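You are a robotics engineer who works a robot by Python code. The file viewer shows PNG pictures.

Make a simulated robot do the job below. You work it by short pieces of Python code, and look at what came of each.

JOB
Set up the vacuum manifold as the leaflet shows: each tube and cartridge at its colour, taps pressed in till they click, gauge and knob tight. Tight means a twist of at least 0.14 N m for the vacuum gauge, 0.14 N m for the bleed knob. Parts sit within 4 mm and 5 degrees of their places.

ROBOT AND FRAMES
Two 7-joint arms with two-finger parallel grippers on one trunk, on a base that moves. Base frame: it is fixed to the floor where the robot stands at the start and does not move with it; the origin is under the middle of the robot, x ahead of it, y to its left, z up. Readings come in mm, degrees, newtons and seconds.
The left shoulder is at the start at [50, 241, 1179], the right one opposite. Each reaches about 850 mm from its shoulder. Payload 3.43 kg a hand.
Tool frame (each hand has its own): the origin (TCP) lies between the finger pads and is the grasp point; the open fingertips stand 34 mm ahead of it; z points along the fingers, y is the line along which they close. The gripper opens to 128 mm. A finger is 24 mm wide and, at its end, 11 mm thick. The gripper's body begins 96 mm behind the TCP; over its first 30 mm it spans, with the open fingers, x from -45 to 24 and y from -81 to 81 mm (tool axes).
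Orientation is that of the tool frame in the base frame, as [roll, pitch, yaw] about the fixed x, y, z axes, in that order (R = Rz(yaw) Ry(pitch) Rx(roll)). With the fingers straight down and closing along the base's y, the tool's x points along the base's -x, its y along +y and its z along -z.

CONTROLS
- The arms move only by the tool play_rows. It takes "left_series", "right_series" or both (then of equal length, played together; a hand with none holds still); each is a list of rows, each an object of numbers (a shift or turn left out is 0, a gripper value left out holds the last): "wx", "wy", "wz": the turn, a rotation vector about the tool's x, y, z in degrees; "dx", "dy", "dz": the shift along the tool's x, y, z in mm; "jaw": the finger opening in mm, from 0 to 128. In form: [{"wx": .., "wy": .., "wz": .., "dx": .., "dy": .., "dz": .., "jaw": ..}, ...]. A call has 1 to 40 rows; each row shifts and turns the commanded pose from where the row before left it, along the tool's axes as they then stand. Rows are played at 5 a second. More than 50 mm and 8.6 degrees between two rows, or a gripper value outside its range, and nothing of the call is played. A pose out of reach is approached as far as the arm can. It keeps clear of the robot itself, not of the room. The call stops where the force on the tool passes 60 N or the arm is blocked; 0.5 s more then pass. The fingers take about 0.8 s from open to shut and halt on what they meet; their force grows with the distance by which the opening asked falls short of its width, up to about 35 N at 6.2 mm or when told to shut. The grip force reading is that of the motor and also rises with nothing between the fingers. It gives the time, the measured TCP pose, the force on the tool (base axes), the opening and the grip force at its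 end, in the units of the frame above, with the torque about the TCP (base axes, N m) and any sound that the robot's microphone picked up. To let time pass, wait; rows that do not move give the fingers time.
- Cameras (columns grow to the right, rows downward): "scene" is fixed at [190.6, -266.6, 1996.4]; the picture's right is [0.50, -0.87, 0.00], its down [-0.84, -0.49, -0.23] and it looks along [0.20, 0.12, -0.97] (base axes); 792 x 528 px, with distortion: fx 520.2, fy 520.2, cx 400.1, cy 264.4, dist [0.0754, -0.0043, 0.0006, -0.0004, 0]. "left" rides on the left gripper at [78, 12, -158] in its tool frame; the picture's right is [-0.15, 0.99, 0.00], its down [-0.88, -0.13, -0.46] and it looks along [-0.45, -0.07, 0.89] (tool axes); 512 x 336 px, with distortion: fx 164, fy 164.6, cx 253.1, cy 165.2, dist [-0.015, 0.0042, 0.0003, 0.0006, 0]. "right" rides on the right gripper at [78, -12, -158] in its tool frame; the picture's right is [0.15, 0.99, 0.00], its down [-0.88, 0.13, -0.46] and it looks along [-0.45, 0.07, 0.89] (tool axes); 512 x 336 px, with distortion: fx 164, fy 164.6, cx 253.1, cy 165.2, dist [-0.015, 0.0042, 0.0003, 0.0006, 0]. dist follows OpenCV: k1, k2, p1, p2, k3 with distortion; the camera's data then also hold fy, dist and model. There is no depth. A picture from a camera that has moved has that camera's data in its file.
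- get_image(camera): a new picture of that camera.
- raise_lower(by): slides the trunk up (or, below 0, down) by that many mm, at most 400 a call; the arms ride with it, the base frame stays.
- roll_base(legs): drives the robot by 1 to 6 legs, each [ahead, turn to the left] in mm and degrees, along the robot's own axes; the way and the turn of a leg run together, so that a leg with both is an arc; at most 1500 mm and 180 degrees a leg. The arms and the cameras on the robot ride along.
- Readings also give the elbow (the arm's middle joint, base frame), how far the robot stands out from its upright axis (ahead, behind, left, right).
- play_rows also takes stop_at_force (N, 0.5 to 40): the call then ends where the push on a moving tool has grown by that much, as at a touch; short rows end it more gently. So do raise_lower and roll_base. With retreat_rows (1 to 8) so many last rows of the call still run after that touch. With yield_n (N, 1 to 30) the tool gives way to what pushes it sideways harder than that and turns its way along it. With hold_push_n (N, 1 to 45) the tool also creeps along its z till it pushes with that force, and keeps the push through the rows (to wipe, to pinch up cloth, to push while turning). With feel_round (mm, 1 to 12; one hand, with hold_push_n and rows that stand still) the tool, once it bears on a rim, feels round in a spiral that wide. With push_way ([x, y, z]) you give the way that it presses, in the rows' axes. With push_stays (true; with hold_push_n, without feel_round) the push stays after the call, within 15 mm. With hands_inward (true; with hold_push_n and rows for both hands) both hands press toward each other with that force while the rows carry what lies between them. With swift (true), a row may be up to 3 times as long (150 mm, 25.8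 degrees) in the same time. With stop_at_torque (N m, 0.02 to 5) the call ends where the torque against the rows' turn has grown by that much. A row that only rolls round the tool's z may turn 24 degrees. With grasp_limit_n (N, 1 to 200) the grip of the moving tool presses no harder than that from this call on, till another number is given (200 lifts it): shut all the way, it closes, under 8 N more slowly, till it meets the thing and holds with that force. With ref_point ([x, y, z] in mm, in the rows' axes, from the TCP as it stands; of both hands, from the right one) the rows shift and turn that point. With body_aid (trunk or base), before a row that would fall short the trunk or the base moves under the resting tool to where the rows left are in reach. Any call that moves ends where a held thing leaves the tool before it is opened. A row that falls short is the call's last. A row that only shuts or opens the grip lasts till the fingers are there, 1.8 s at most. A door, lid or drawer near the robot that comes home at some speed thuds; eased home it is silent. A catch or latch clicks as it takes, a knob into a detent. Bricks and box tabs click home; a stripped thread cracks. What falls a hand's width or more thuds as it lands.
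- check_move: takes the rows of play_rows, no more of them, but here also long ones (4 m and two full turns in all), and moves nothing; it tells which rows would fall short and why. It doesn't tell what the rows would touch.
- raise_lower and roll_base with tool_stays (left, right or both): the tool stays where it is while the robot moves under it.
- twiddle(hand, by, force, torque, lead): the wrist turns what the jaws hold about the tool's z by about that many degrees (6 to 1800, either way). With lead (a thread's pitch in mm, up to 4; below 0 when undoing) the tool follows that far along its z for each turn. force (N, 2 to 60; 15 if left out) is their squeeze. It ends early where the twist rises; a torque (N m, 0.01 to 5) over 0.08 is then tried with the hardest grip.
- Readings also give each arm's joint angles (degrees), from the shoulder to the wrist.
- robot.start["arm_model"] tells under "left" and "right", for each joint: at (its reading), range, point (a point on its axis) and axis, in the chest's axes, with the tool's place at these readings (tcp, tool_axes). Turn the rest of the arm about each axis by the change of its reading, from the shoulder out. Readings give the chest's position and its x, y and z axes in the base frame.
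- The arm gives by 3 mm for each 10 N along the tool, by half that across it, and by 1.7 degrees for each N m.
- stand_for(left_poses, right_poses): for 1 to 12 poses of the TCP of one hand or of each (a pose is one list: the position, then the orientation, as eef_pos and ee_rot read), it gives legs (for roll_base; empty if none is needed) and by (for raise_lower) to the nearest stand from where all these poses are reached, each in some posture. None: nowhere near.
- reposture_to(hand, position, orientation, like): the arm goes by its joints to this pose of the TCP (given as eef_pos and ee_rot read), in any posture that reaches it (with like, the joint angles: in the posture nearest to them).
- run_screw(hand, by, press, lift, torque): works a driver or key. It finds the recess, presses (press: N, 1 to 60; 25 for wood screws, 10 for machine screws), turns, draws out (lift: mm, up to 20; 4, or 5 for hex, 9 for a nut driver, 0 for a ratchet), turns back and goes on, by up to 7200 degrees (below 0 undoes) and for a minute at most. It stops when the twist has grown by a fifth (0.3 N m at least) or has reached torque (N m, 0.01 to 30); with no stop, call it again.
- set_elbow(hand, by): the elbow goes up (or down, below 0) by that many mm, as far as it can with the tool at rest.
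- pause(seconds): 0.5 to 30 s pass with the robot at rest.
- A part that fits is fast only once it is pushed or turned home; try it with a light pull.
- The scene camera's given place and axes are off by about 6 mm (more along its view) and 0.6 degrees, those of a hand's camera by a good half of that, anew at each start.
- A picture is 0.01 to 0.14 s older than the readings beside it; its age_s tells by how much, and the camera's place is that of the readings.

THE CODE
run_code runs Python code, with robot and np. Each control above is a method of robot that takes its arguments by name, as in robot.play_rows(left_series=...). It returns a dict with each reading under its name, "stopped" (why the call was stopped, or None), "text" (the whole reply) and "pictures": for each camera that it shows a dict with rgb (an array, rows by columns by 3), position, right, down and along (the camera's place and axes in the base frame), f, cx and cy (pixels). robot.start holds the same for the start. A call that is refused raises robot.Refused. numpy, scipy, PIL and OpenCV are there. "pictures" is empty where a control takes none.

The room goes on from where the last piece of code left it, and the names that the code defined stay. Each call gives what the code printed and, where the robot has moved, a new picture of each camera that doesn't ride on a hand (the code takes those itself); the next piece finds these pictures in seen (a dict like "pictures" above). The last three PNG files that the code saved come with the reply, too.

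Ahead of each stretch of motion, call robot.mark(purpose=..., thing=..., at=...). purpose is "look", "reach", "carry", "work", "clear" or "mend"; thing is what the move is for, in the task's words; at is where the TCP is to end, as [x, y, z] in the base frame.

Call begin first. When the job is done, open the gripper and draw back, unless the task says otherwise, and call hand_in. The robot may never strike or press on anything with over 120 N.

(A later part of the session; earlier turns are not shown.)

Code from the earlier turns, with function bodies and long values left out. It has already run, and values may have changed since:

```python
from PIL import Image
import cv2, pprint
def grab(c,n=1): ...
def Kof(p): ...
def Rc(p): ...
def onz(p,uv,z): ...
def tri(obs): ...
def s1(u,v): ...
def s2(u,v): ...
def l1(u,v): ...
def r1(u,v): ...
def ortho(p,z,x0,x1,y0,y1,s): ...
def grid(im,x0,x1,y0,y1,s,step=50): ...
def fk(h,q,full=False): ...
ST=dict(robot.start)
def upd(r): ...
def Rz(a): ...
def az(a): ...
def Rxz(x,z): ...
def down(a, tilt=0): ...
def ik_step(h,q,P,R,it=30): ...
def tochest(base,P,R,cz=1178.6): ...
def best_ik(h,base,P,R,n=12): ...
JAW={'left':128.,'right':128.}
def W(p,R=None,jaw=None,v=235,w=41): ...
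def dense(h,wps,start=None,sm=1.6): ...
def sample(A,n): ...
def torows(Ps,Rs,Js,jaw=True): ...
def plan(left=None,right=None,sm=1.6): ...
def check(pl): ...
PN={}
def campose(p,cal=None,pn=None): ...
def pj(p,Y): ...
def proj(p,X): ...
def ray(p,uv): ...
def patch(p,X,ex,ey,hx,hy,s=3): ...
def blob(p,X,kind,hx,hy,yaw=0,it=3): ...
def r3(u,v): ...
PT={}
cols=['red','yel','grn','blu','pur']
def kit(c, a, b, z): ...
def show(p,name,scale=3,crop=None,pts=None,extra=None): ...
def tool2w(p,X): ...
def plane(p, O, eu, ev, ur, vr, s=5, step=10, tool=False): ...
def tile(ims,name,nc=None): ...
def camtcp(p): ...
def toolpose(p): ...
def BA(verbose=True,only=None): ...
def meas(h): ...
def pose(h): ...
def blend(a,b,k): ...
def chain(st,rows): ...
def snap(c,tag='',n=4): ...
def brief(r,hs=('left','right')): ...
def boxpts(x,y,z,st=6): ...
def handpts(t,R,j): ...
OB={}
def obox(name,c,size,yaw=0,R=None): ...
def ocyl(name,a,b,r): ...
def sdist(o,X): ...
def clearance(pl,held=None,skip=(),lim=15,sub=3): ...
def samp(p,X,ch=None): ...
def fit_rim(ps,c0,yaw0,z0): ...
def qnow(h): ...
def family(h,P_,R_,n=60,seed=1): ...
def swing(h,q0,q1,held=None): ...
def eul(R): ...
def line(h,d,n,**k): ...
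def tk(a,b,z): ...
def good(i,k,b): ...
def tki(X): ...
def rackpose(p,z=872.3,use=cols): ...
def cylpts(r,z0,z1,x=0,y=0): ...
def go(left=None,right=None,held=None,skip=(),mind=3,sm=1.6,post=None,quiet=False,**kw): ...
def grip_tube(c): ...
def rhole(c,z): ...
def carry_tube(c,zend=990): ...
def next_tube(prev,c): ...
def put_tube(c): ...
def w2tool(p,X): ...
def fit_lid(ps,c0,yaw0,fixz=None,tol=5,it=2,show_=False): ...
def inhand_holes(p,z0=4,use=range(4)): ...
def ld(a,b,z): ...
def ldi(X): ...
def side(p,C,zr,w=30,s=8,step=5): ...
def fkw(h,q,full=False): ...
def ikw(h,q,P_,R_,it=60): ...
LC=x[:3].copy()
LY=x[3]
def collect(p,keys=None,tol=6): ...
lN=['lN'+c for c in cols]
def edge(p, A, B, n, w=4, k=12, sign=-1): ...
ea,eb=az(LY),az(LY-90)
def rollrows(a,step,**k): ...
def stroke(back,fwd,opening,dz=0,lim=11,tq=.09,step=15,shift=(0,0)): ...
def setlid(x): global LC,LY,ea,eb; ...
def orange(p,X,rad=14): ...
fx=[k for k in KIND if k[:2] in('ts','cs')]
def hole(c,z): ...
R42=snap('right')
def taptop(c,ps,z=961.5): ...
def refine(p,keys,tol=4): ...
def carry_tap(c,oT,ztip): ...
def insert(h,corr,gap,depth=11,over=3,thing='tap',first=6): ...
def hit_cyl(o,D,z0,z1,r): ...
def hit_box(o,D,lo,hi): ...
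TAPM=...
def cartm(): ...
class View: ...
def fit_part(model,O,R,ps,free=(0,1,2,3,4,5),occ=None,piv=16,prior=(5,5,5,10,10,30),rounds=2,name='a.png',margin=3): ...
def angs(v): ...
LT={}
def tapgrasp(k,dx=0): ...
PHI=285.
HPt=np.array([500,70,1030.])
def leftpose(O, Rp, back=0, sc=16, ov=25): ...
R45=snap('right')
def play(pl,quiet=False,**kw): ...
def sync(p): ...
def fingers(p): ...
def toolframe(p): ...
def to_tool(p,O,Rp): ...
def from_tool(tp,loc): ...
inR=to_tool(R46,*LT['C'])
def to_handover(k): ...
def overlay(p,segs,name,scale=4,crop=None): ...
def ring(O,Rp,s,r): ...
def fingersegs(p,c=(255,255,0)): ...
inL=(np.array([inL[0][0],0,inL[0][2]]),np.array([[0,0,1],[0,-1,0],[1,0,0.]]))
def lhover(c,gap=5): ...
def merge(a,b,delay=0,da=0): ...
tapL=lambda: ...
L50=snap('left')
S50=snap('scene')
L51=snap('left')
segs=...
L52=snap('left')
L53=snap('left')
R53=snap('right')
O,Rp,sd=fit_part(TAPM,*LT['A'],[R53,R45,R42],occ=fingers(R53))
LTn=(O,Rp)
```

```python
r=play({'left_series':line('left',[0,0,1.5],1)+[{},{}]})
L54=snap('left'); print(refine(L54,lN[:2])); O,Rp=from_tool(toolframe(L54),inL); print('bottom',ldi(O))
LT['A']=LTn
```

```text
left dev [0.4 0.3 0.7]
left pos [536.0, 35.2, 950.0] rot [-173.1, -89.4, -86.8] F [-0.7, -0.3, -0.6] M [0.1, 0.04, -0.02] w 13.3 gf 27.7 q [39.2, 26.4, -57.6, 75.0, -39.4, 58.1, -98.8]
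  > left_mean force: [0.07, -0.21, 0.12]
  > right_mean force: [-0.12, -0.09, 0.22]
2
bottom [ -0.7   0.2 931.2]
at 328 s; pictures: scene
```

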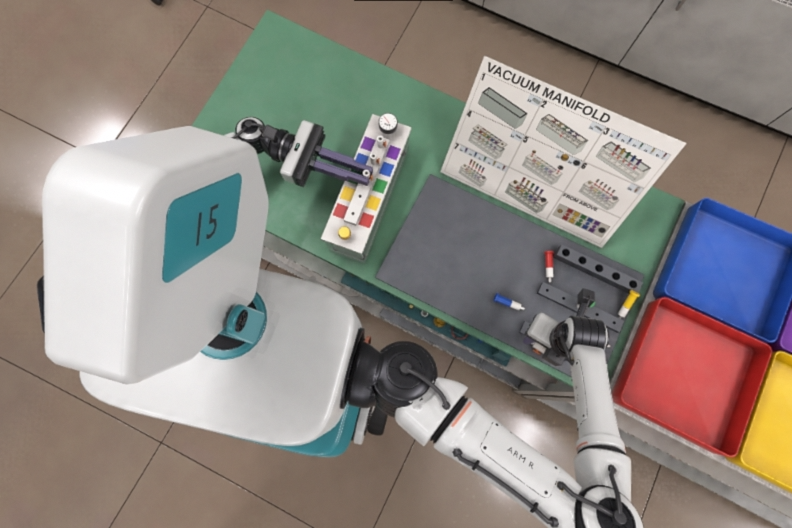

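```python
L55=snap('left'); S55=snap('scene')
print(ST['text'])
def crop(p,c,s): return cv2.resize(p['rgb'][c[1]:c[3],c[0]:c[2]],None,fx=s,fy=s,interpolation=cv2.INTER_CUBIC)
Image.fromarray(np.concatenate([crop(p,(170,130,390,230),5) for p in (L52,L53,L55)],0)).save('a.png')
for p in (L50,L51,L52,L53,L54,L55):
    print(p['id'],p['position'],PN.get(p['id']),[ (blob(p,hole(c,929.45),'dark',5.5,5.5,LY) or {}).get('uv') for c in ('red','yel')], p.get('age_s'))
```

```text
time: 328.5
left_eef_pos: [536.0, 35.2, 950.0]
left_ee_rot: [-173.1, -89.4, -86.8]
left_force: [-0.7, -0.3, -0.6]
left_mean force: [0.07, -0.21, 0.12]
left_moment: [0.1, 0.04, -0.02]
left_width: 13.3
left_gripper_force: 27.7
left_joint angles: [39.2, 26.4, -57.6, 75.0, -39.4, 58.1, -98.8]
left_elbow: [215.3, 365.6, 1006.6]
right_eef_pos: [422.3, -495.0, 866.7]
right_ee_rot: [-179.8, -0.2, -1.8]
right_force: [-0.3, 0.3, -0.1]
right_mean force: [-0.12, -0.09, 0.22]
right_moment: [0.04, -0.01, 0.03]
right_width: 53.5
right_gripper_force: 0.1
right_joint angles: [74.4, 116.5, -104.8, 120.7, -99.0, 61.3, 23.6]
right_elbow: [169.2, -573.1, 1249.9]
left joints allow a turn about the tool's z of: [80.0, -320.0]
trunk travel left (down, up): [-391.0, 10.0]
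robot x, y, heading: [86.8, -50.5, 16.2]
stands out: [534.0, 280.0, 438.0, 590.0]
chest position: [87.9, -52.1, 1220.1]
chest axes: [[0.9598, 0.2806, -0.0004], [-0.2806, 0.9598, 0.0001], [0.0004, 0.0001, 1.0]]
stops so far: 1
106 [ 497.4  188.8 1041.7] [-0.3  0.3 -0.3 -0.   0.   0. ] [array([324.5, 167.8]), array([291.3, 172.1])] 0.037
109 [ 495.8  190.3 1022.9] [ 0.1 -0.3  0.9 -0.   0.   0. ] [array([325. , 157.6]), array([290.6, 162.2])] 0.044
110 [ 496.4  189.3 1022.8] [-0.1  0.1  0.4 -0.   0.  -0. ] [array([325. , 157.6]), array([290.6, 162.1])] 0.047
111 [ 496.8  189.1 1025.8] [-0.   0.2 -0.2  0.  -0.  -0. ] [array([324.9, 157.7]), array([290.5, 162.2])] 0.016
113 [ 498.5  189.6 1028. ] [-0.5 -0.1 -1.4  0.  -0.  -0. ] [array([324.9, 157.6]), array([290.5, 162.1])] 0.037
114 [ 498.5  189.6 1028. ] None [array([325. , 157.6]), array([290.5, 162.1])] 0.037
at 328 s; pictures: a.png
```

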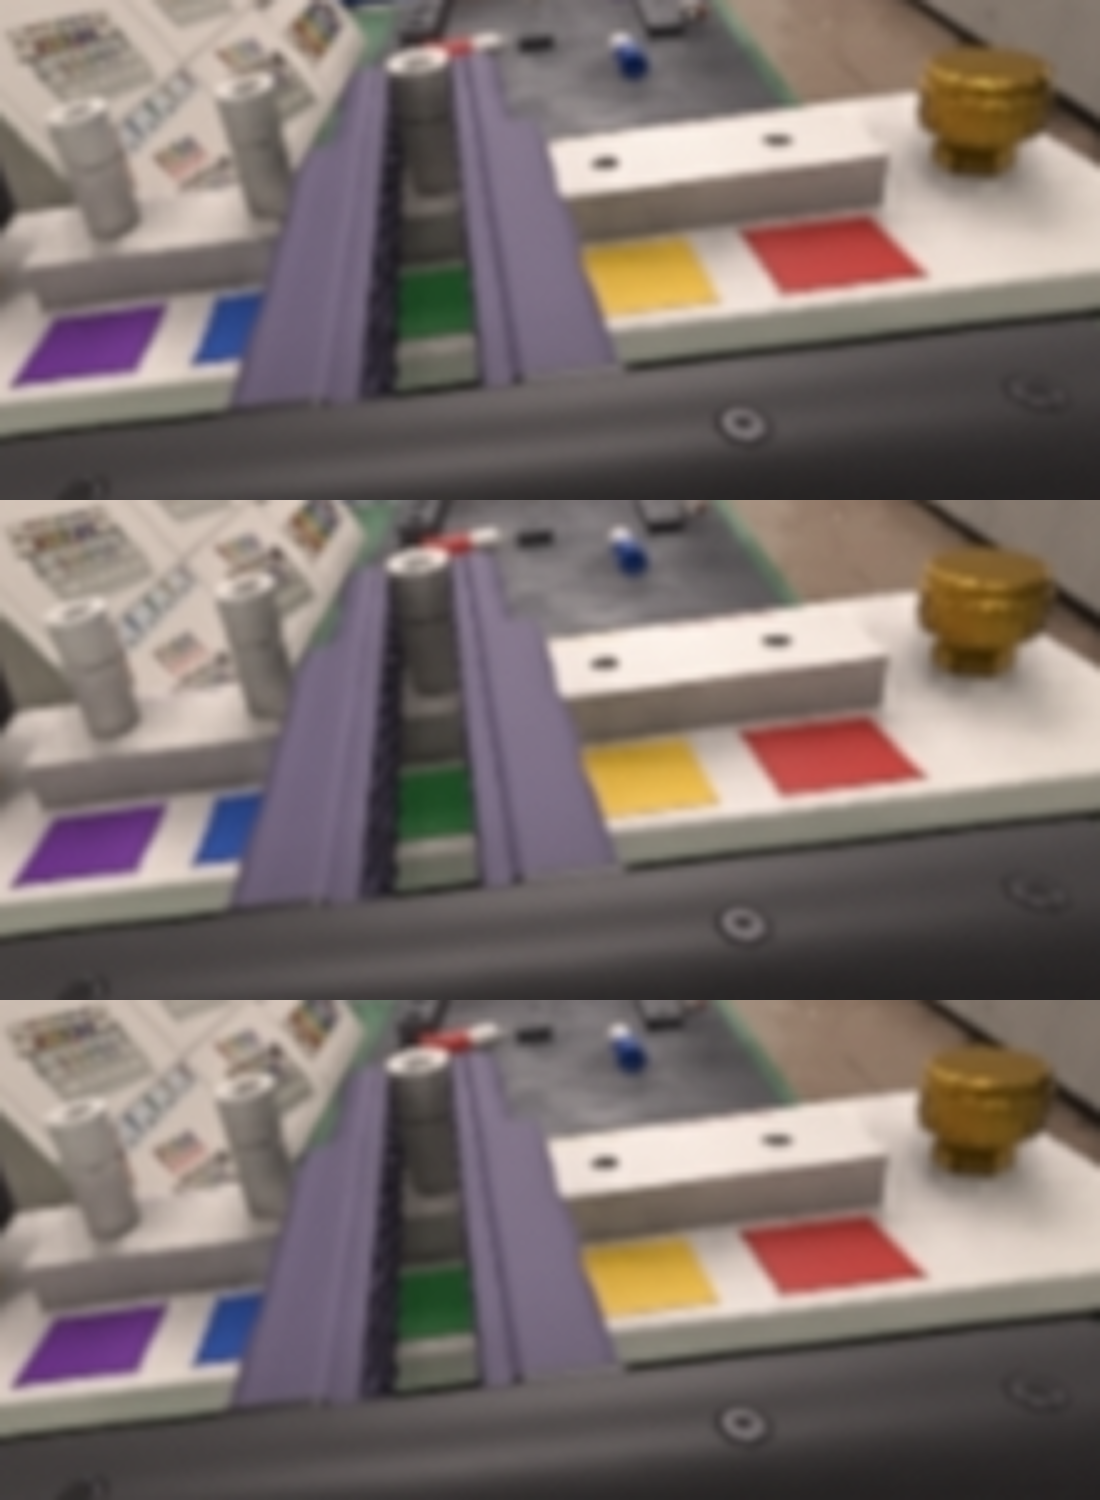

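```python
for q in ([39.9,27.2,-57.6,76.8,-39.1,57.3,-97.4],[39.1,26.4,-57.5,75.0,-39.1,58.2,-99.0],[38.6,25.8,-57.2,73.9,-38.8,58.8,-100.2],[38.6,25.6,-57.1,73.5,-38.7,59.0,-100.4],[38.7,25.9,-57.3,74.2,-39.1,58.6,-99.8],[39.2,26.4,-57.6,75.0,-39.4,58.1,-98.8]):
    o=fkw('left',np.array(q)); print(o[0],angs(o[1][:,2]), o[0]+25*o[1][:,2])
for S_ in (S50,S55):
    print([np.round(blob(S_,hole(c,929.45),'dark',5.5,5.5,LY)['uv'],2).tolist() for c in('red','yel')], fit_lid([S_],LC,LY,fixz=929.45))
Image.fromarray(np.concatenate([crop(p,(310,105,420,265),6) for p in (S50,S55)],1)).save('a.png')
```

```text
[535.3  34.7 969.8] (-80.0, -0.3) [539.6  10.1 969.7]
[534.5  34.4 958.8] (-80.0, -0.2) [538.9   9.7 958.7]
[534.9  34.  954.8] (-79.9, 0.3) [539.2   9.4 955. ]
[535.8  34.2 954.5] (-79.9, 0.5) [540.2   9.6 954.7]
[534.5  33.4 955. ] (-80.0, 0.0) [538.8   8.8 955. ]
[534.8  34.2 957.8] (-80.0, -0.5) [539.1   9.6 957.6]
lid fit [539.69, 9.82, 929.45, 190.12] [('s', 84), ('s', 42)] rms 0.0
[[352.84, 213.56], [359.8, 196.14]] [539.7   9.8 929.5 190.1]
lid fit [540.4, 10.4, 929.45, 189.69] [('s', 84), ('s', 42)] rms 0.01
[[352.5, 213.06], [359.59, 195.7]] [540.4  10.4 929.5 189.7]
at 328 s; pictures: a.png
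```

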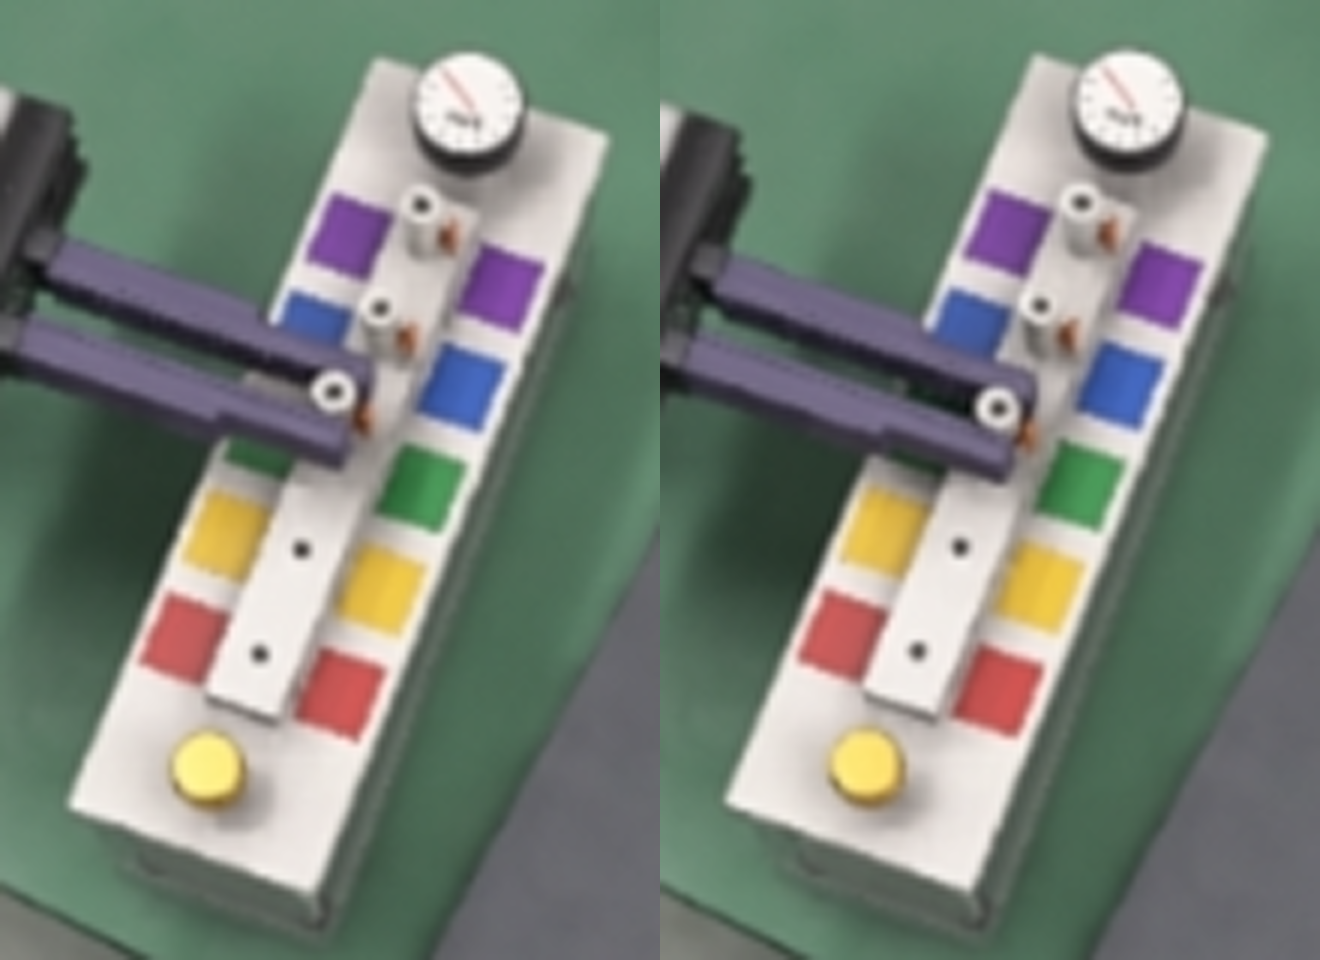

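```python
robot.mark(purpose='work',thing='tap',at=(pose('left')[0]-[0,0,4]).tolist())
r=play({'left_series':line('left',[0,0,-4],2)+[{},{}]})
S56=snap('scene'); print([np.round(blob(S56,hole(c,929.45),'dark',5.5,5.5,LY)['uv'],2).tolist() for c in('red','yel')], fit_lid([S56],LC,LY,fixz=929.45))
o=fkw('left',qnow('left')); print(o[0]+25*o[1][:,2],angs(o[1][:,2]))
```

```text
left dev [-1.1 -0.1  1.9]
left pos [535.0, 35.3, 947.2] rot [-103.0, -89.7, -156.9] F [2.1, 1.1, -0.1] M [-0.06, -0.06, 0.03] w 13.3 gf 27.6 q [38.8, 25.9, -57.2, 74.1, -39.2, 58.7, -99.8]
  > left_mean force: [0.96, 0.8, -0.06]
  > right_mean force: [0.03, -0.17, 0.0]
lid fit [540.29, 10.21, 929.45, 189.95] [('s', 84), ('s', 42)] rms 0.01
[[352.74, 213.19], [359.74, 195.84]] [540.3  10.2 929.4 189.9]
[539.7   9.7 955.5] (-80.0, -0.1)
at 330 s; pictures: scene
```

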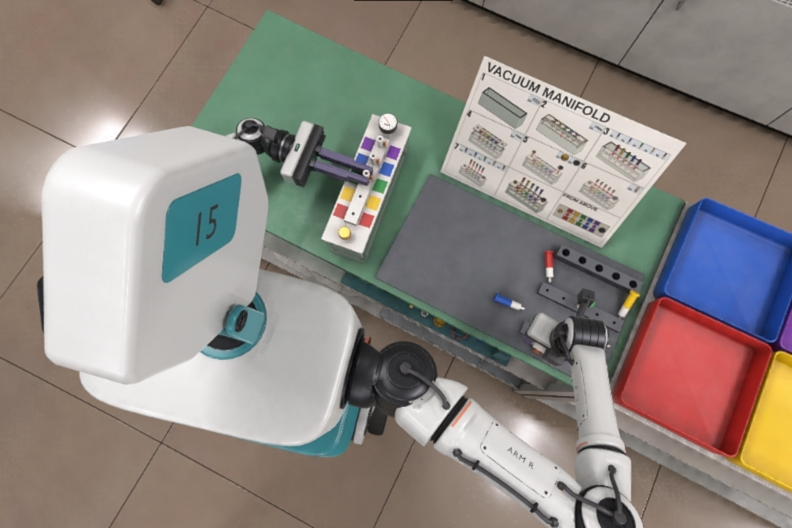

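```python
sync(R53)
PgA,RgA=tapgrasp('A'); print(PgA,angs(RgA[:,0])); PgA[0]=418.8; PgA[1]+=0.0
robot.mark(purpose='reach',thing='tap',at=PgA.tolist())
pr=plan(right=[W(PgA+[0,0,17],RgA,v=25),W(PgA,RgA,v=25)],sm=.8); print(len(pr['right_series']))
pll={'left_series':line('left',[0,0,-.8],1)+[dict(jaw=26),{},{}]+[dict(dx=.6,dz=-4.9)]*3}
pl=merge(pr,pll); clearance(pl,skip=('LA',))
r=play(pl,stop_at_force=6)
R57=snap('right'); refine(R57,fx); print(toolframe(R57)[0], to_tool(R57,*LT['A'])[0])
show(R57,'a.png',5,(190,110,340,220))
if not r['stopped']:
    r=play({'right_series':[dict(jaw=0)]},grasp_limit_n=15)
    R58=snap('right'); refine(R58,fx); show(R58,'b.png',5,(190,110,340,220))
```

```text
[ 425.1 -494.4  844.3] (-0.9, 0.0)
6
clear: {('left', 'ridge'): (3.5, 4), ('right', 'ts'): (2.3, 7), ('left', 'Tblu'): (10.4, 2), ('right', 'mat'): (1.8, 6), ('right', 'table'): (10.3, 6)}
right dev [ 0.8  0.8 -1.7]
left dev [-0.1 -0.7 -0.3]
right pos [419.6, -493.6, 842.6] rot [-179.9, 0.1, -0.8] F [-0.4, -1.0, -0.4] M [0.02, 0.02, -0.02] w 53.5 gf 0.0 q [72.9, 113.9, -108.5, 119.1, -101.4, 57.0, 24.6]
left pos [533.1, 49.1, 946.6] rot [-103.5, -89.7, -156.9] F [-0.1, -0.1, 0.6] M [0.0, -0.02, 0.02] w 26.4 gf 0.1 q [38.7, 27.1, -56.6, 73.4, -38.6, 61.0, -100.2]
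[ 419.5 -494.3  842.8] [  5.7 -10.4  27.2]
right dev [ 0.7  0.7 -0.9]
right pos [419.6, -493.7, 842.6] rot [-179.9, 0.1, -0.8] F [-0.1, 0.2, 0.2] M [0.01, -0.03, -0.01] w 42.7 gf 13.7 q [72.9, 113.9, -108.5, 119.1, -101.4, 57.0, 24.6]
  > left_mean force: [0.12, 0.03, -0.18]
  > right_mean force: [0.09, -0.01, -0.02]
at 333 s; pictures: scene, a.png, b.png
```

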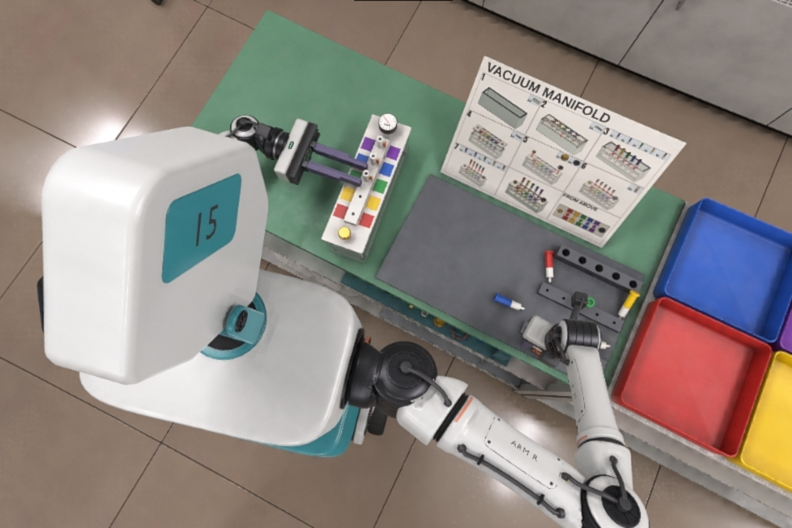

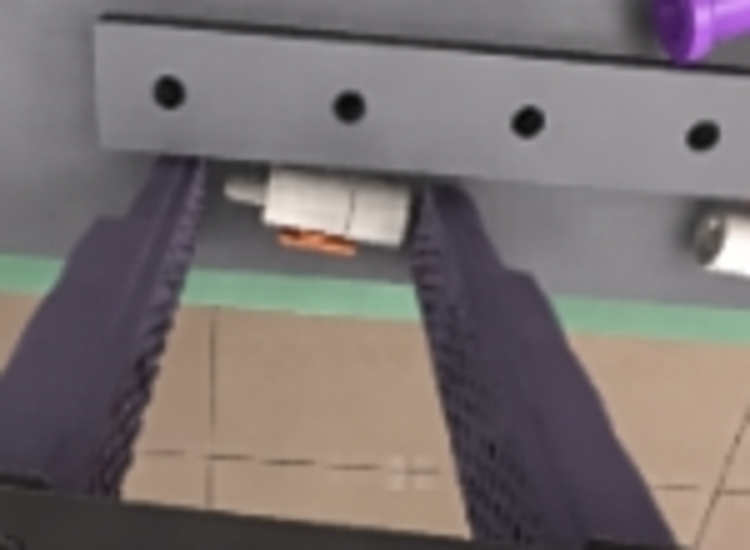

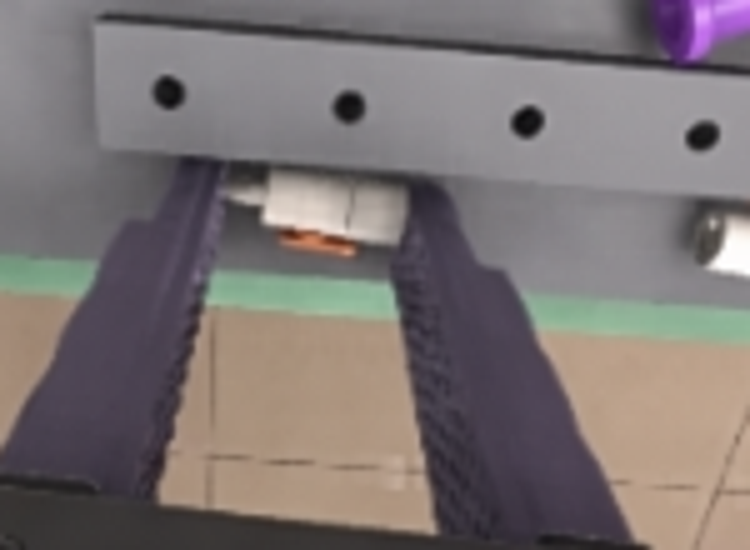

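```python
OB['Tgrn']=ocyl(hole('grn',929.45),7,32) if False else (OB['Tblu'][0],OB['Tblu'][1]+hole('grn',0)-hole('blu',0),*OB['Tblu'][2:])
print(OB['Tblu'],OB['Tgrn'])
def inR_of(ox,oz,droop):
    d=np.radians(droop); x=np.array([-np.cos(d),0,np.sin(d)]); z=np.array([0,1.,0]); return np.array([ox,-10.6,oz]),np.array([x,np.cross(z,x),z]).T
print(inR[1].round(2)); inR=inR_of(5.7,27.2,14.5); print(inR[1].round(2))
sync(R58)
OB.pop('LA',None)
t,R=pose('right'); Rh=down(PHI+180); Ph=HPt+[0,0,27.5]
pr=plan(right=[W(t+[-1,0,24],R,v=70),W([470,-260,1000],down(52),v=210),W(Ph+az(285)*40,Rh,v=210),W(Ph,Rh,v=120)],sm=2.2)
Oh,Rph=from_tool((Ph,Rh),inR); Pw,Rw=leftpose(Oh,Rph,back=38)
tl_,Rl_=pose('left')
pll=plan(left=[W(tl_+eb*25+[0,0,25],Rl_,v=90),W(Pw,Rw,jaw=30,v=110,w=38)],sm=2)
pl=merge(pr,pll); o=clearance(pl); c=check(pl)
```

```text
('cyl', array([581. ,  17.4, 929. ]), array([581. ,  17.4, 961.5]), 7) ('cyl', array([539.6,  10.4, 929. ]), array([581. ,  17.4, 961.5]), 7)
[[-1.   0.3 -0. ]
 [ 0.   0.   1. ]
 [ 0.3  1.  -0. ]]
[[-1.   0.2  0. ]
 [ 0.  -0.   1. ]
 [ 0.2  1.   0. ]]
clear: {('left', 'ridge'): (6.2, 1), ('left', 'Tblu'): (11.9, 1), ('left', 'Tgrn'): (-0.3, 1), ('right', 'table'): (9.7, 1), ('right', 'mat'): (1.2, 1), ('right', 'ts'): (2.0, 1), 'hands': (15.8, 20)}
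check: 20 rows; every row is in reach
at 333 s; pictures: scene
```

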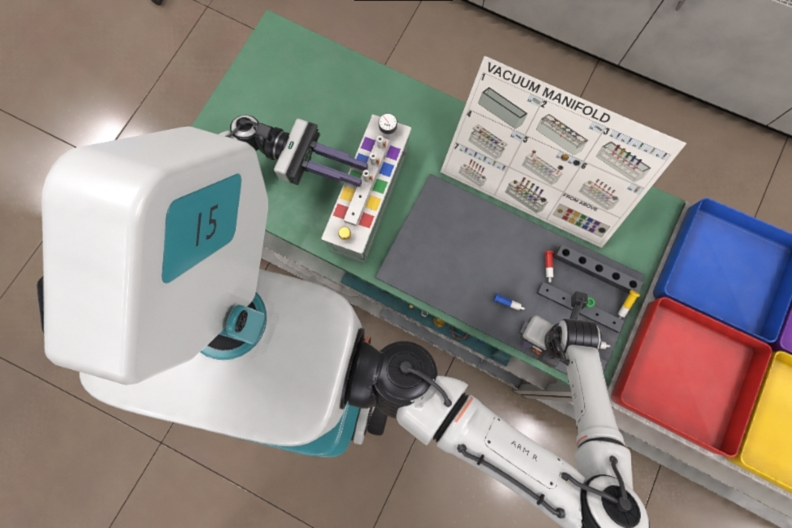

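```python
def addtap(c): OB['T'+c]=('cyl',hole(c,929),hole(c,961.5),7)
addtap('grn')
def tappts(loc): return np.array([loc[0]+s*loc[1][:,2]+(7 if s>=0 else 2.8)*(np.cos(a)*loc[1][:,0]+np.sin(a)*loc[1][:,1]) for s in(-11,0,8,16,24,32) for a in np.arange(8)*np.pi/4]+[loc[0]+s*loc[1][:,2]+13*loc[1][:,0] for s in(3,12,22)])
o=clearance(pl,held={'right':tappts(inR)})
assert min(v[0] for v in o.values())>0.5
robot.mark(purpose='carry',thing='tap',at=Ph.tolist())
r=play(pl)
L59=snap('left'); R59=snap('right'); S59=snap('scene')
print(fit_lid([S59],LC,LY,fixz=929.45))
print(refine(L59,lN[:2]),refine(R59,lN[:2]))
O,Rp=from_tool(toolframe(R59),inR); print(to_tool(L59,O,Rp))
segs=[(ring(O,Rp,0,7),(0,255,0)),(ring(O,Rp,32,7),(0,255,0)),(ring(O,Rp,-11,2.8),(0,255,0))]
overlay(L59,segs+fingersegs(R59,(0,255,255)),'a.png',6,(190,110,320,220)); overlay(R59,segs+fingersegs(L59),'b.png',6,(200,90,330,200))
```

```text
clear: {('left', 'ridge'): (6.2, 1), ('left', 'Tblu'): (11.9, 1), ('left', 'Tgrn'): (7.2, 1), ('right', 'table'): (9.7, 1), ('right', 'mat'): (1.2, 1), ('right', 'ts'): (2.0, 1), 'hands': (15.8, 20)}
right dev [ 0.6 -0.  -1.5]
left dev [-0.6 -1.  -0.3]
right pos [500.6, 70.0, 1056.0] rot [-179.5, 0.2, 105.0] F [-0.6, -0.1, 0.0] M [-0.01, 0.01, -0.02] w 42.7 gf 14.0 q [93.5, 11.8, -81.3, 90.4, -86.2, 99.7, -9.5]
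left pos [487.4, 134.8, 1045.8] rot [104.4, -0.2, 15.1] F [0.0, -0.2, -1.0] M [-0.01, 0.0, 0.0] w 29.5 gf 0.0 q [65.2, 57.4, -79.3, 102.9, -28.3, 45.7, 3.9]
lid fit [540.06, 9.38, 929.45, 189.49] [('s', 84), ('s', 42)] rms 0.0
[540.1   9.4 929.5 189.5]
1 1
(array([-14.3,  -0.9,  62.9]), array([[-0., -0.,  1.],
       [ 0., -1., -0.],
       [ 1.,  0.,  0.]]))
at 338 s; pictures: scene, a.png, b.png
```

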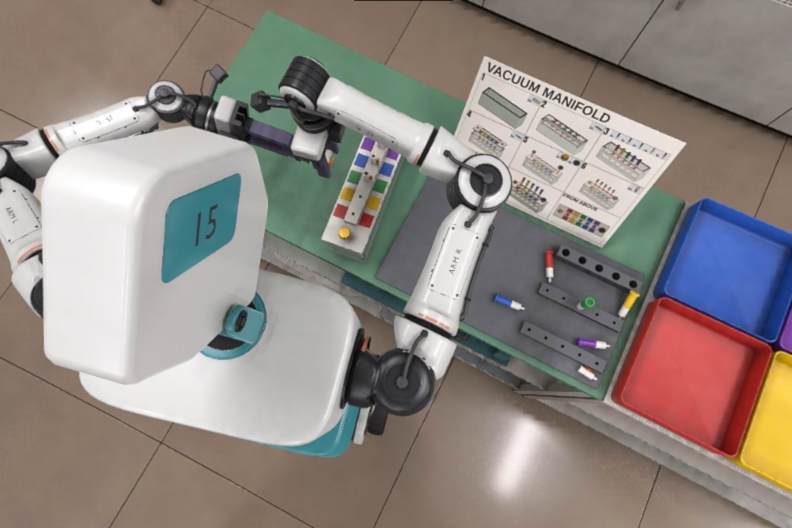

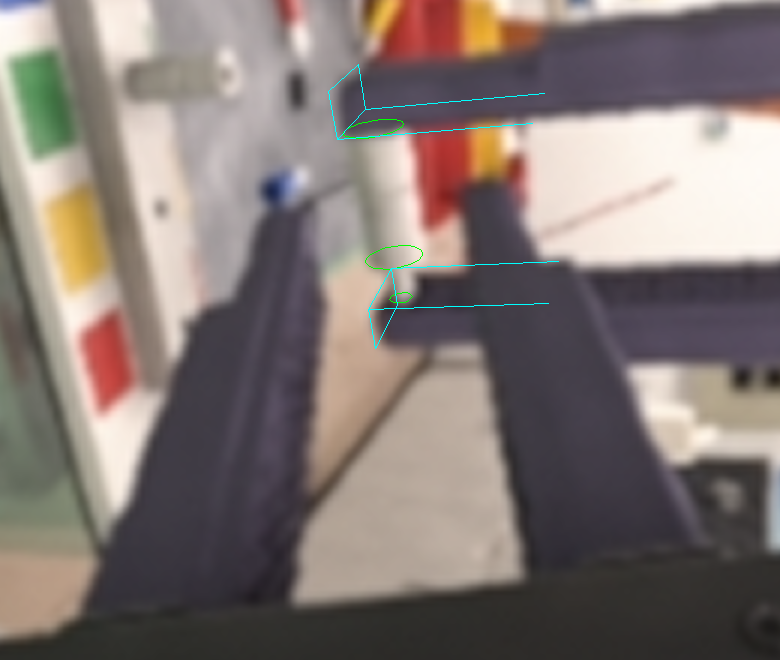

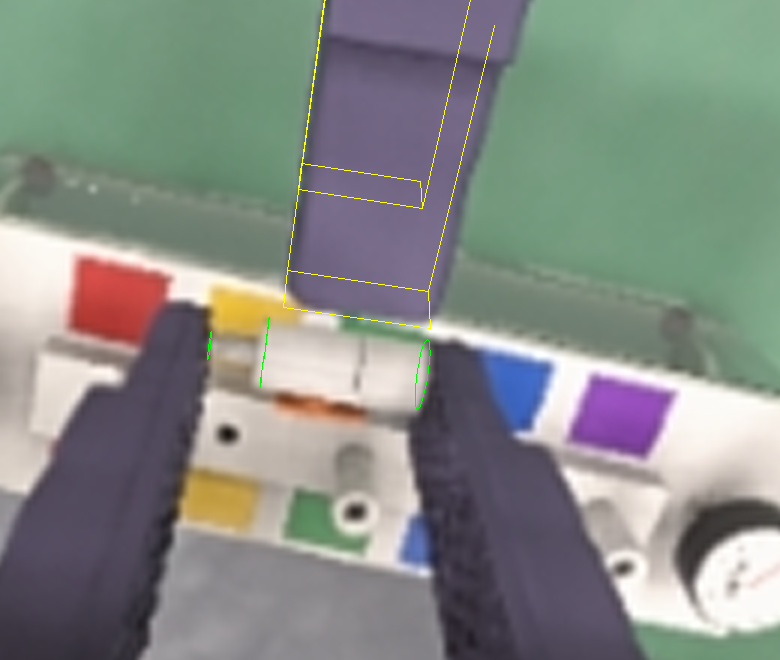

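```python
sync(L59); sync(R59)
tl_,Rl_=pose('left'); d=np.array([1.3,-.9,37.9])
robot.mark(purpose='reach',thing='tap',at=(tl_+Rl_@d).tolist())
rows=[dict(dx=1.,dy=-.6,dz=9),dict(dx=.3,dy=-.3,dz=13),dict(dz=11),dict(dz=4.9),{},dict(jaw=0)]
r=play({'left_series':rows},grasp_limit_n=30); brief(r,['right'])
L60=snap('left'); R60=snap('right'); print(refine(L60,lN[:2]),refine(R60,lN[:2]))
O,Rp=from_tool(toolframe(R60),inR); print(to_tool(L60,O,Rp))
segs=[(ring(O,Rp,0,7),(0,255,0)),(ring(O,Rp,32,7),(0,255,0)),(ring(O,Rp,-11,2.8),(0,255,0))]
overlay(L60,segs,'a.png',6,(190,110,320,220)); overlay(R60,segs+fingersegs(L60),'b.png',6,(200,90,330,200))
```

```text
left dev [ 0.4  0.5 -0.5]
left pos [498.3, 101.0, 1035.2] rot [104.4, -0.1, 15.1] F [0.1, 0.5, 0.9] M [0.0, -0.01, 0.02] w 13.4 gf 27.7 q [65.0, 52.5, -80.8, 102.8, -30.8, 41.0, 5.7]
  > left_mean force: [0.06, 0.16, 0.4]
  > right_mean force: [-0.26, -0.17, 0.19]
right pos [501.9, 68.8, 1056.1] rot [-179.5, 0.2, 105.0] F [-0.5, -0.2, 0.5] M [0.02, -0.01, -0.01] w 42.7 gf 13.3 q [93.5, 11.9, -81.2, 90.5, -86.1, 99.7, -9.4]
  > left_mean force: [0.06, 0.16, 0.4]
  > right_mean force: [-0.26, -0.17, 0.19]
2 1
(array([-15.9,  -0.4,  25.6]), array([[-0., -0.,  1.],
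       [ 0., -1., -0.],
       [ 1.,  0.,  0.]]))
at 340 s; pictures: scene, a.png, b.png
```

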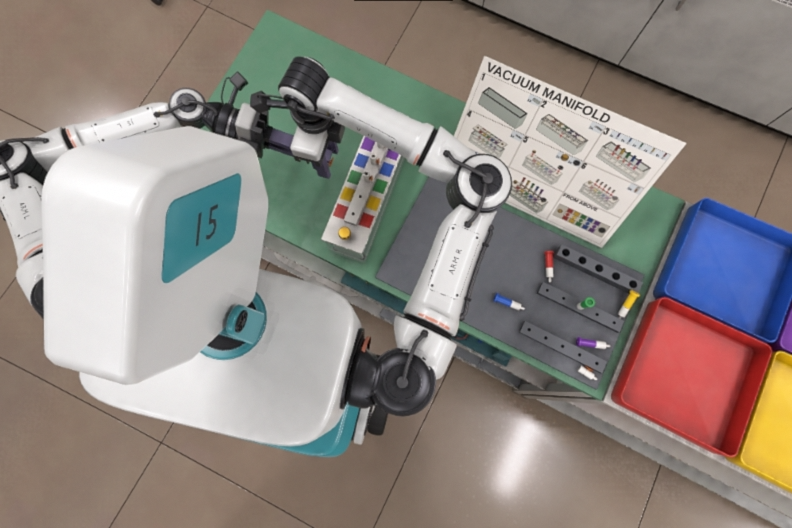

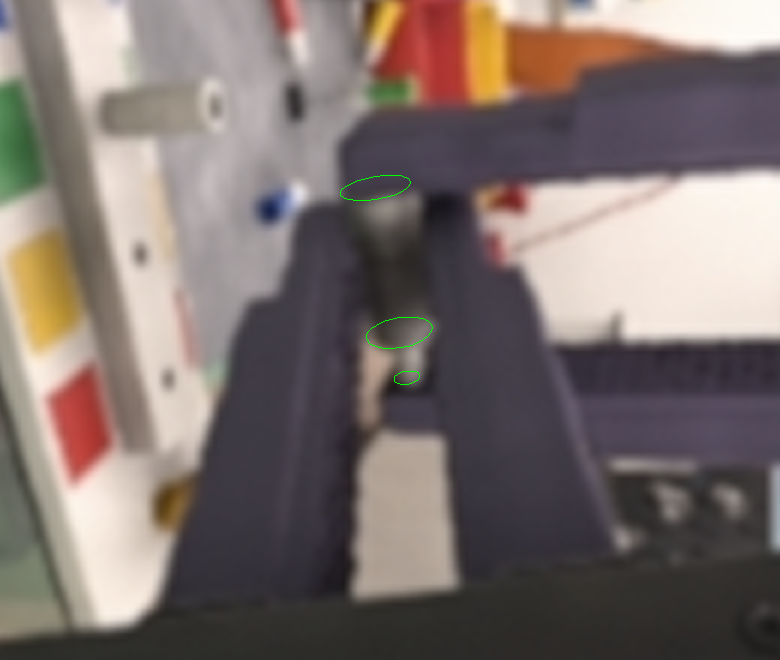

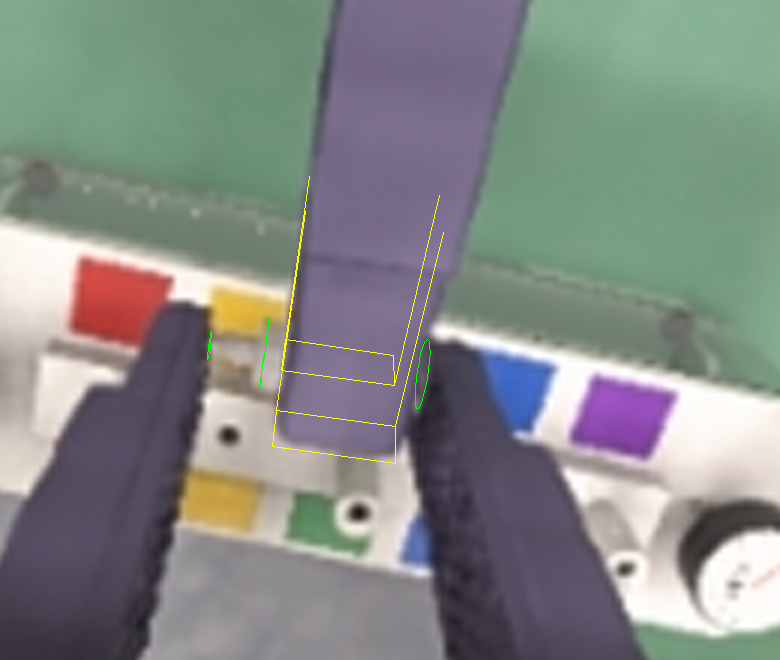

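```python
inL=(np.array([-16.1,0,25.6]),inL[1])
O,Rp,sd=fit_part(TAPM,*LT['B'],[R53,R58,R42],occ=None); print('B',O-11*Rp[:,2],O+32*Rp[:,2],angs(Rp[:,0]),angs(Rp[:,2]),sd); LT['B']=(O,Rp)
PgB,RgB=tapgrasp('B'); print(PgB,angs(RgB[:,0]))
setlid([539.9,9.8,929.45,189.6]); RLI=Rxz([0,0,1],az(LY+90))
t,R=pose('right'); JAW['right']=54
pr=plan(right=[W(t+az(285)*45+[0,0,8],R,v=130),W([490,-300,1000],down(135),v=215),W(PgB+[0,8,70],RgB,v=215),W(PgB+[0,0,24],RgB,v=110)],sm=1.6)
pr['right_series']=[dict(jaw=54),dict(jaw=54),{}]+[dict(x,jaw=54) for x in pr['right_series']]
pll=plan(left=[W(lhover('yel',50),RLI,v=120,w=40),W(lhover('yel'),RLI,v=70)],sm=2)
pl=merge(pr,pll,delay=7)
clearance(pl,held={'left':tappts(inL)}); check(pl)
print(robot.start['arm_model']['right'])
Image.fromarray(np.array(plane(R53,[426,-612,816],[0,-1,0],[1,0,0],(-50,70),(-30,40),9,5))).save('b.png')
```

```text
B [ 425.8 -632.1  817.5] [ 428.7 -589.2  819.4] (-3.3, -12.2) (86.1, 2.5) [0.  0.1 0.1 0.2 0.1 0.5]
[ 427.3 -610.7  844.3] (176.1, 0.0)
clear: {'hands': (5.2, 4), ('left', 'ridge'): (5.1, 24), ('right', 'LB'): (11.7, 24), ('right', 'ts'): (14.0, 24)}
check: 24 rows; right hand would fall short: row 21, 22, 23 (row 21: joint 7 at its end (1 is at the shoulder); short by 7.0 mm and 1.0 degrees; another posture of the arm reaches the last pose; with body_aid the robot looks for a place from which the rows are in reach)
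{'at': [-5.72, 110.47, 31.62, 127.59, -58.33, 96.16, -133.78], 'range': [[-66.0, 170.0], [-23.0, 147.0], [-147.0, 147.0], [2.0, 144.0], [-164.0, 164.0], [-115.0, 115.0], [-172.0, 172.0]], 'point': [[50.0, -176.7, 0.0], [50.0, -241.1, 0.0], [53.2, -328.3, 32.4], [78.7, -527.9, 115.9], [156.4, -471.7, 136.7], [296.9, -325.5, 158.7], [296.9, -325.5, 103.7]], 'axis': [[0.0, -1.0, 0.0], [-0.995, 0.0, 0.0997], [0.0348, -0.9369, 0.3479], [-0.4422, 0.2977, 0.8461], [0.689, 0.7167, 0.1079], [-0.7209, 0.693, -0.0002], [0.0005, 0.0002, -1.0]], 'slides': [False, False, False, False, False, False, False], 'tcp': [297.0, -325.5, -77.3], 'tool_axes': [[-1.0, 0.0016, -0.0005], [0.0016, 1.0, 0.0002], [0.0005, 0.0002, -1.0]]}
at 340 s; pictures: scene, a.png, b.png
```

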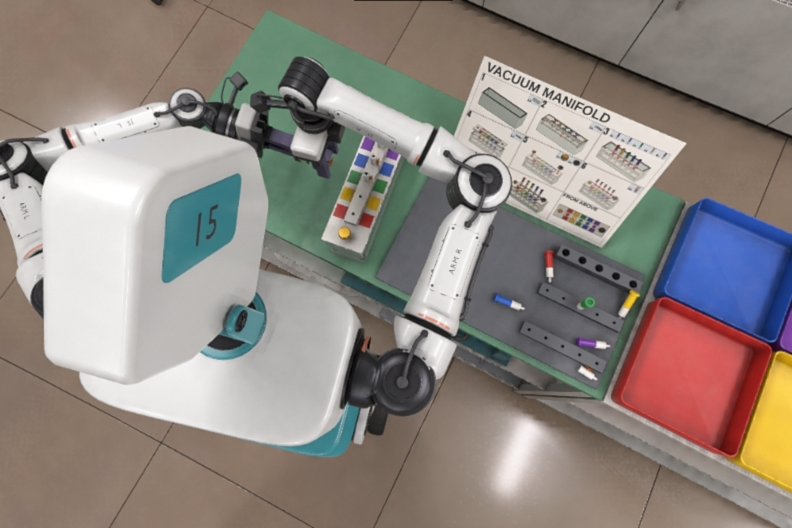

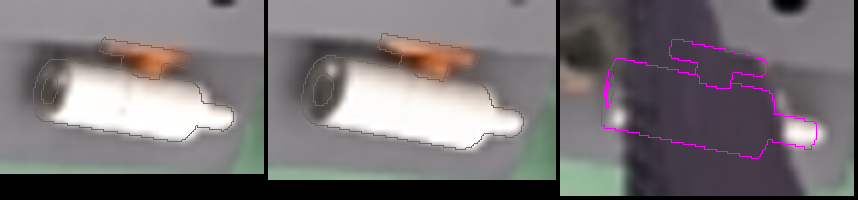

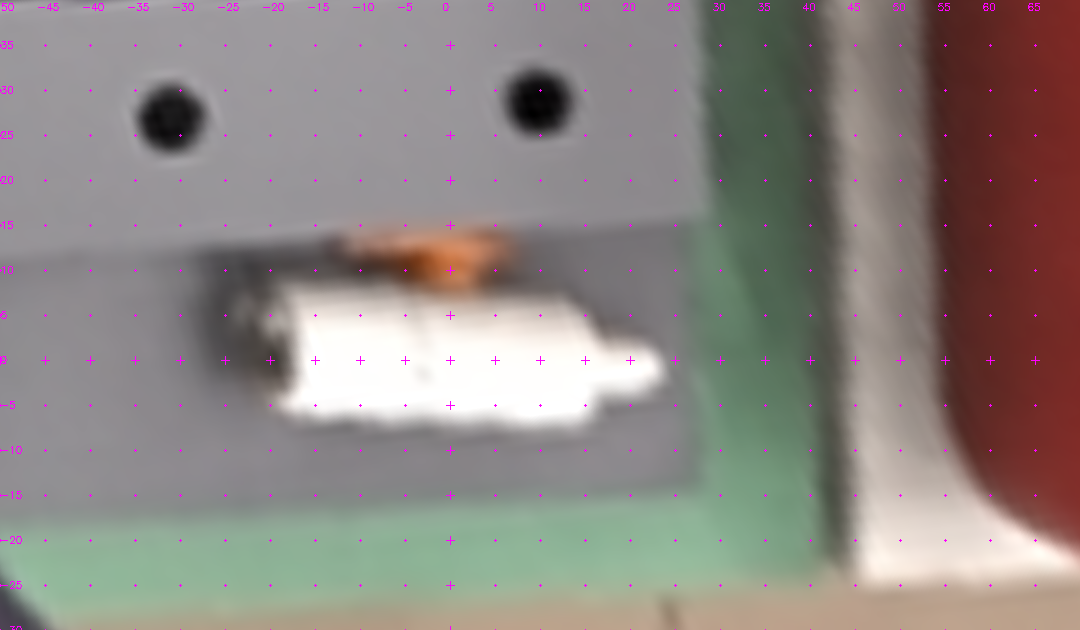

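```python
for a1,a2 in((166,176.1),(164,174),(160,172)):
    pr=plan(right=[W(t+az(285)*45+[0,0,8],R,v=130),W([490,-300,1000],down(135),v=215),W(PgB+[0,8,70],down(a1),v=215),W(PgB+[0,0,24],down(a2),v=110),W(PgB,down(a2),v=60),W(PgB+[0,0,24],down(a2),v=60),W([470,-300,1000],down(135),v=215)],sm=1.6)
    check(pr)
# the other way round
Rg2=down(-3.9)
for phi in (295,300,310):
    Rh2=down(phi)
    pr=plan(right=[W(t+az(285)*45+[0,0,8],R,v=130),W([490,-300,1000],down(52),v=215),W(PgB+[0,8,70],Rg2,v=215),W(PgB,Rg2,v=60)],sm=1.6); 
    q=qnow('right')
    for P2,R2_ in ([[490,-300,1000],down(52)],[PgB,Rg2],[[490,-300,1000],down(-30)],[Ph,Rh2]):
        o=ikw('right',q,np.array(P2,float),R2_); q=o[0] if isinstance(o,tuple) else o; 
    print(phi,np.round(q,0))
```

```text
check: 33 rows; right hand would fall short: row 20, 21 (row 20: joint 7 at its end (1 is at the shoulder); short by 20.0 mm and 4.0 degrees; another posture of the arm reaches the last pose; with body_aid the robot looks for a place from which the rows are in reach)
check: 33 rows; right hand would fall short: row 20, 21 (row 20: joint 7 at its end (1 is at the shoulder); short by 13.0 mm and 3.0 degrees; another posture of the arm reaches the last pose; with body_aid the robot looks for a place from which the rows are in reach)
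check: 33 rows; right hand would fall short: row 21 (row 21: joint 7 at its end (1 is at the shoulder); short by 10.0 mm and 1.0 degrees; another posture of the arm reaches the last pose; with body_aid the robot looks for a place from which the rows are in reach)
295 [ 92.  12. -80.  91. -88. 100. 161.]
300 [ 92.  12. -80.  91. -88. 100. 156.]
310 [ 92.  12. -80.  91. -88. 100. 146.]
at 340 s; pictures: scene
```

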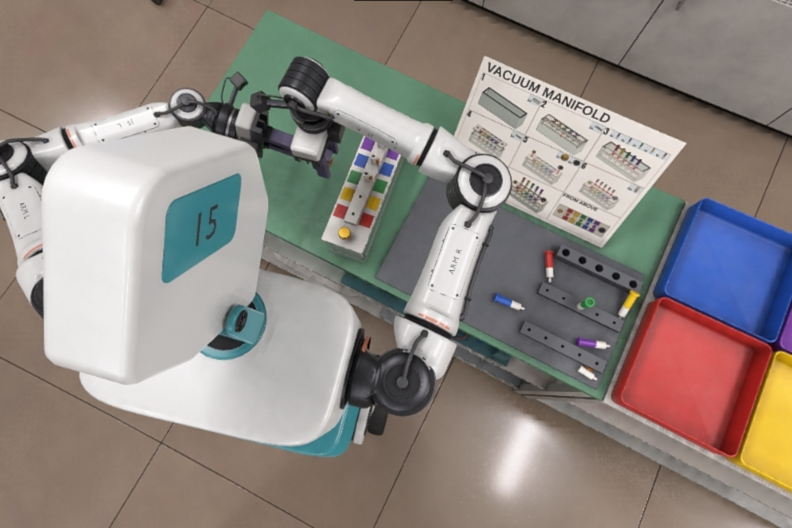

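```python
def coarse(h,wps):
    Ps=[pose(h)[0]]+[np.array(w[0],float) for w in wps]; Rs=[pose(h)[1]]+[w[1] for w in wps]
    return torows(Ps,Rs,[0]*len(Ps),jaw=False)
PHI2=303; Rh2=down(PHI2); Rg2=down(-3.9)
wr=[(t+az(285)*45+[0,0,8],R),([490,-300,1000],down(52)),(PgB+[0,8,70],Rg2),(PgB,Rg2),(PgB+[0,0,24],Rg2),([470,-300,1000],down(-28)),(Ph+az(PHI2)*40,Rh2),(Ph,Rh2)]
print(robot.check_move(right_series=coarse('right',wr))['text'])
def inR_of2(ox,oz,droop):
    d=np.radians(droop); x=np.array([np.cos(d),0,np.sin(d)]); z=np.array([0,-1.,0]); return np.array([ox,10.6,oz]),np.array([x,np.cross(z,x),z]).T
Oh,Rph=from_tool((Ph,Rh2),inR_of2(1.5,27.5,12)); Pw,Rw=leftpose(Oh,Rph,back=38); print(Pw,Rw.round(2))
wl=[(lhover('yel',50),RLI),(lhover('yel',-11),RLI),(lhover('yel',20)+eb*35,RLI),(Pw,Rw),leftpose(Oh,Rph),(lhover('red',50),RLI),(lhover('red',-11),RLI)]
print(robot.check_move(left_series=coarse('left',wl))['text'])
```

```text
every row is in reach
[ 471.8  123.4 1043.1] [[ 0.8  0.1  0.5]
 [ 0.5 -0.2 -0.8]
 [ 0.   1.  -0.2]]
every row is in reach
at 340 s; pictures: scene
```

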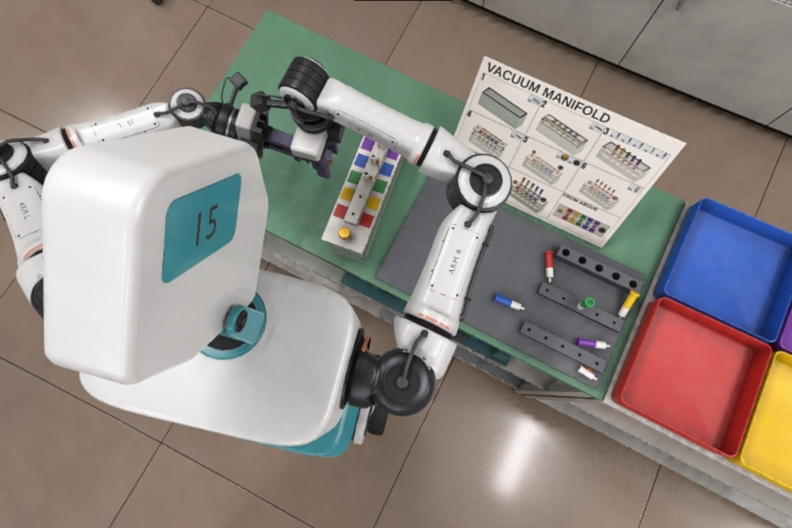

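```python
PgB=np.array([425.0,-611.3,844.8])
sync(L60)
pr=plan(right=[W(t+az(285)*45+[0,0,8],R,v=130),W([490,-300,1000],down(52),v=215),W(PgB+[0,8,70],Rg2,v=215),W(PgB+[0,0,24],Rg2,v=110)],sm=1.6)
pr['right_series']=[dict(jaw=54),dict(jaw=54),{}]+[dict(x,jaw=54) for x in pr['right_series']]
pll=plan(left=[W(lhover('yel',50),RLI,v=120,w=40),W(lhover('yel'),RLI,v=70)],sm=2)
pl=merge(pr,pll,delay=7)
o=clearance(pl,held={'left':tappts(inL)}); c=check(pl); assert 'every row' in c['text'] and min(v[0] for v in o.values())>3
robot.mark(purpose='carry',thing='tap',at=lhover('yel').tolist())
r=play(pl)
L61=snap('left'); R61=snap('right'); S61=snap('scene')
print(refine(L61,lN[:2]),refine(R61,fx))
print(toolframe(L61)[0],pose('left')[0], toolframe(R61)[0],pose('right')[0])
O,Rp=from_tool(toolframe(L61),inL); print('tip',ldi(O-11*Rp[:,2]),angs(Rp[:,2]),angs(Rp[:,0]))
segs=[(ring(O,Rp,0,7),(0,255,0)),(ring(O,Rp,32,7),(0,255,0)),(ring(O,Rp,-11,2.8),(0,255,0))]+[(ring(hole(c,929.45),np.eye(3),0,3),(255,0,0)) for c in cols[:2]]+[(ring(hole(c,961.4),np.eye(3),0,7),(255,0,0)) for c in cols[2:]]
overlay(L61,segs,'a.png',6,(170,110,320,220)); show(R61,'c.png',2)
```

```text
clear: {'hands': (4.8, 3), ('left', 'ridge'): (5.1, 24), ('right', 'LB'): (12.5, 24), ('right', 'ts'): (14.5, 24)}
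check: 24 rows; every row is in reach
right dev [-2.  -0.8 -2.7]
left dev [ 1.  -1.6 -1.3]
right pos [423.0, -612.1, 866.1] rot [-179.8, 0.0, -4.1] F [0.7, 0.1, -0.5] M [-0.02, 0.03, -0.03] w 53.4 gf 0.0 q [81.3, 118.6, -108.4, 99.4, -89.8, 63.7, 0.4]
left pos [495.2, 26.4, 960.3] rot [66.8, -89.8, 32.6] F [0.3, 0.0, 0.5] M [0.01, -0.02, 0.05] w 13.3 gf 27.8 q [33.7, 31.0, -55.6, 86.4, -41.7, 54.4, -95.9]
2 7
[495.1  26.7 960.4] [494.8  27.5 961. ] [ 423.1 -611.5  866.3] [ 424.  -611.5  867.9]
tip [ 41.5  -1.5 933.3] (33.5, 89.7) (-80.5, 0.1)
at 346 s; pictures: scene, a.png, c.png
```

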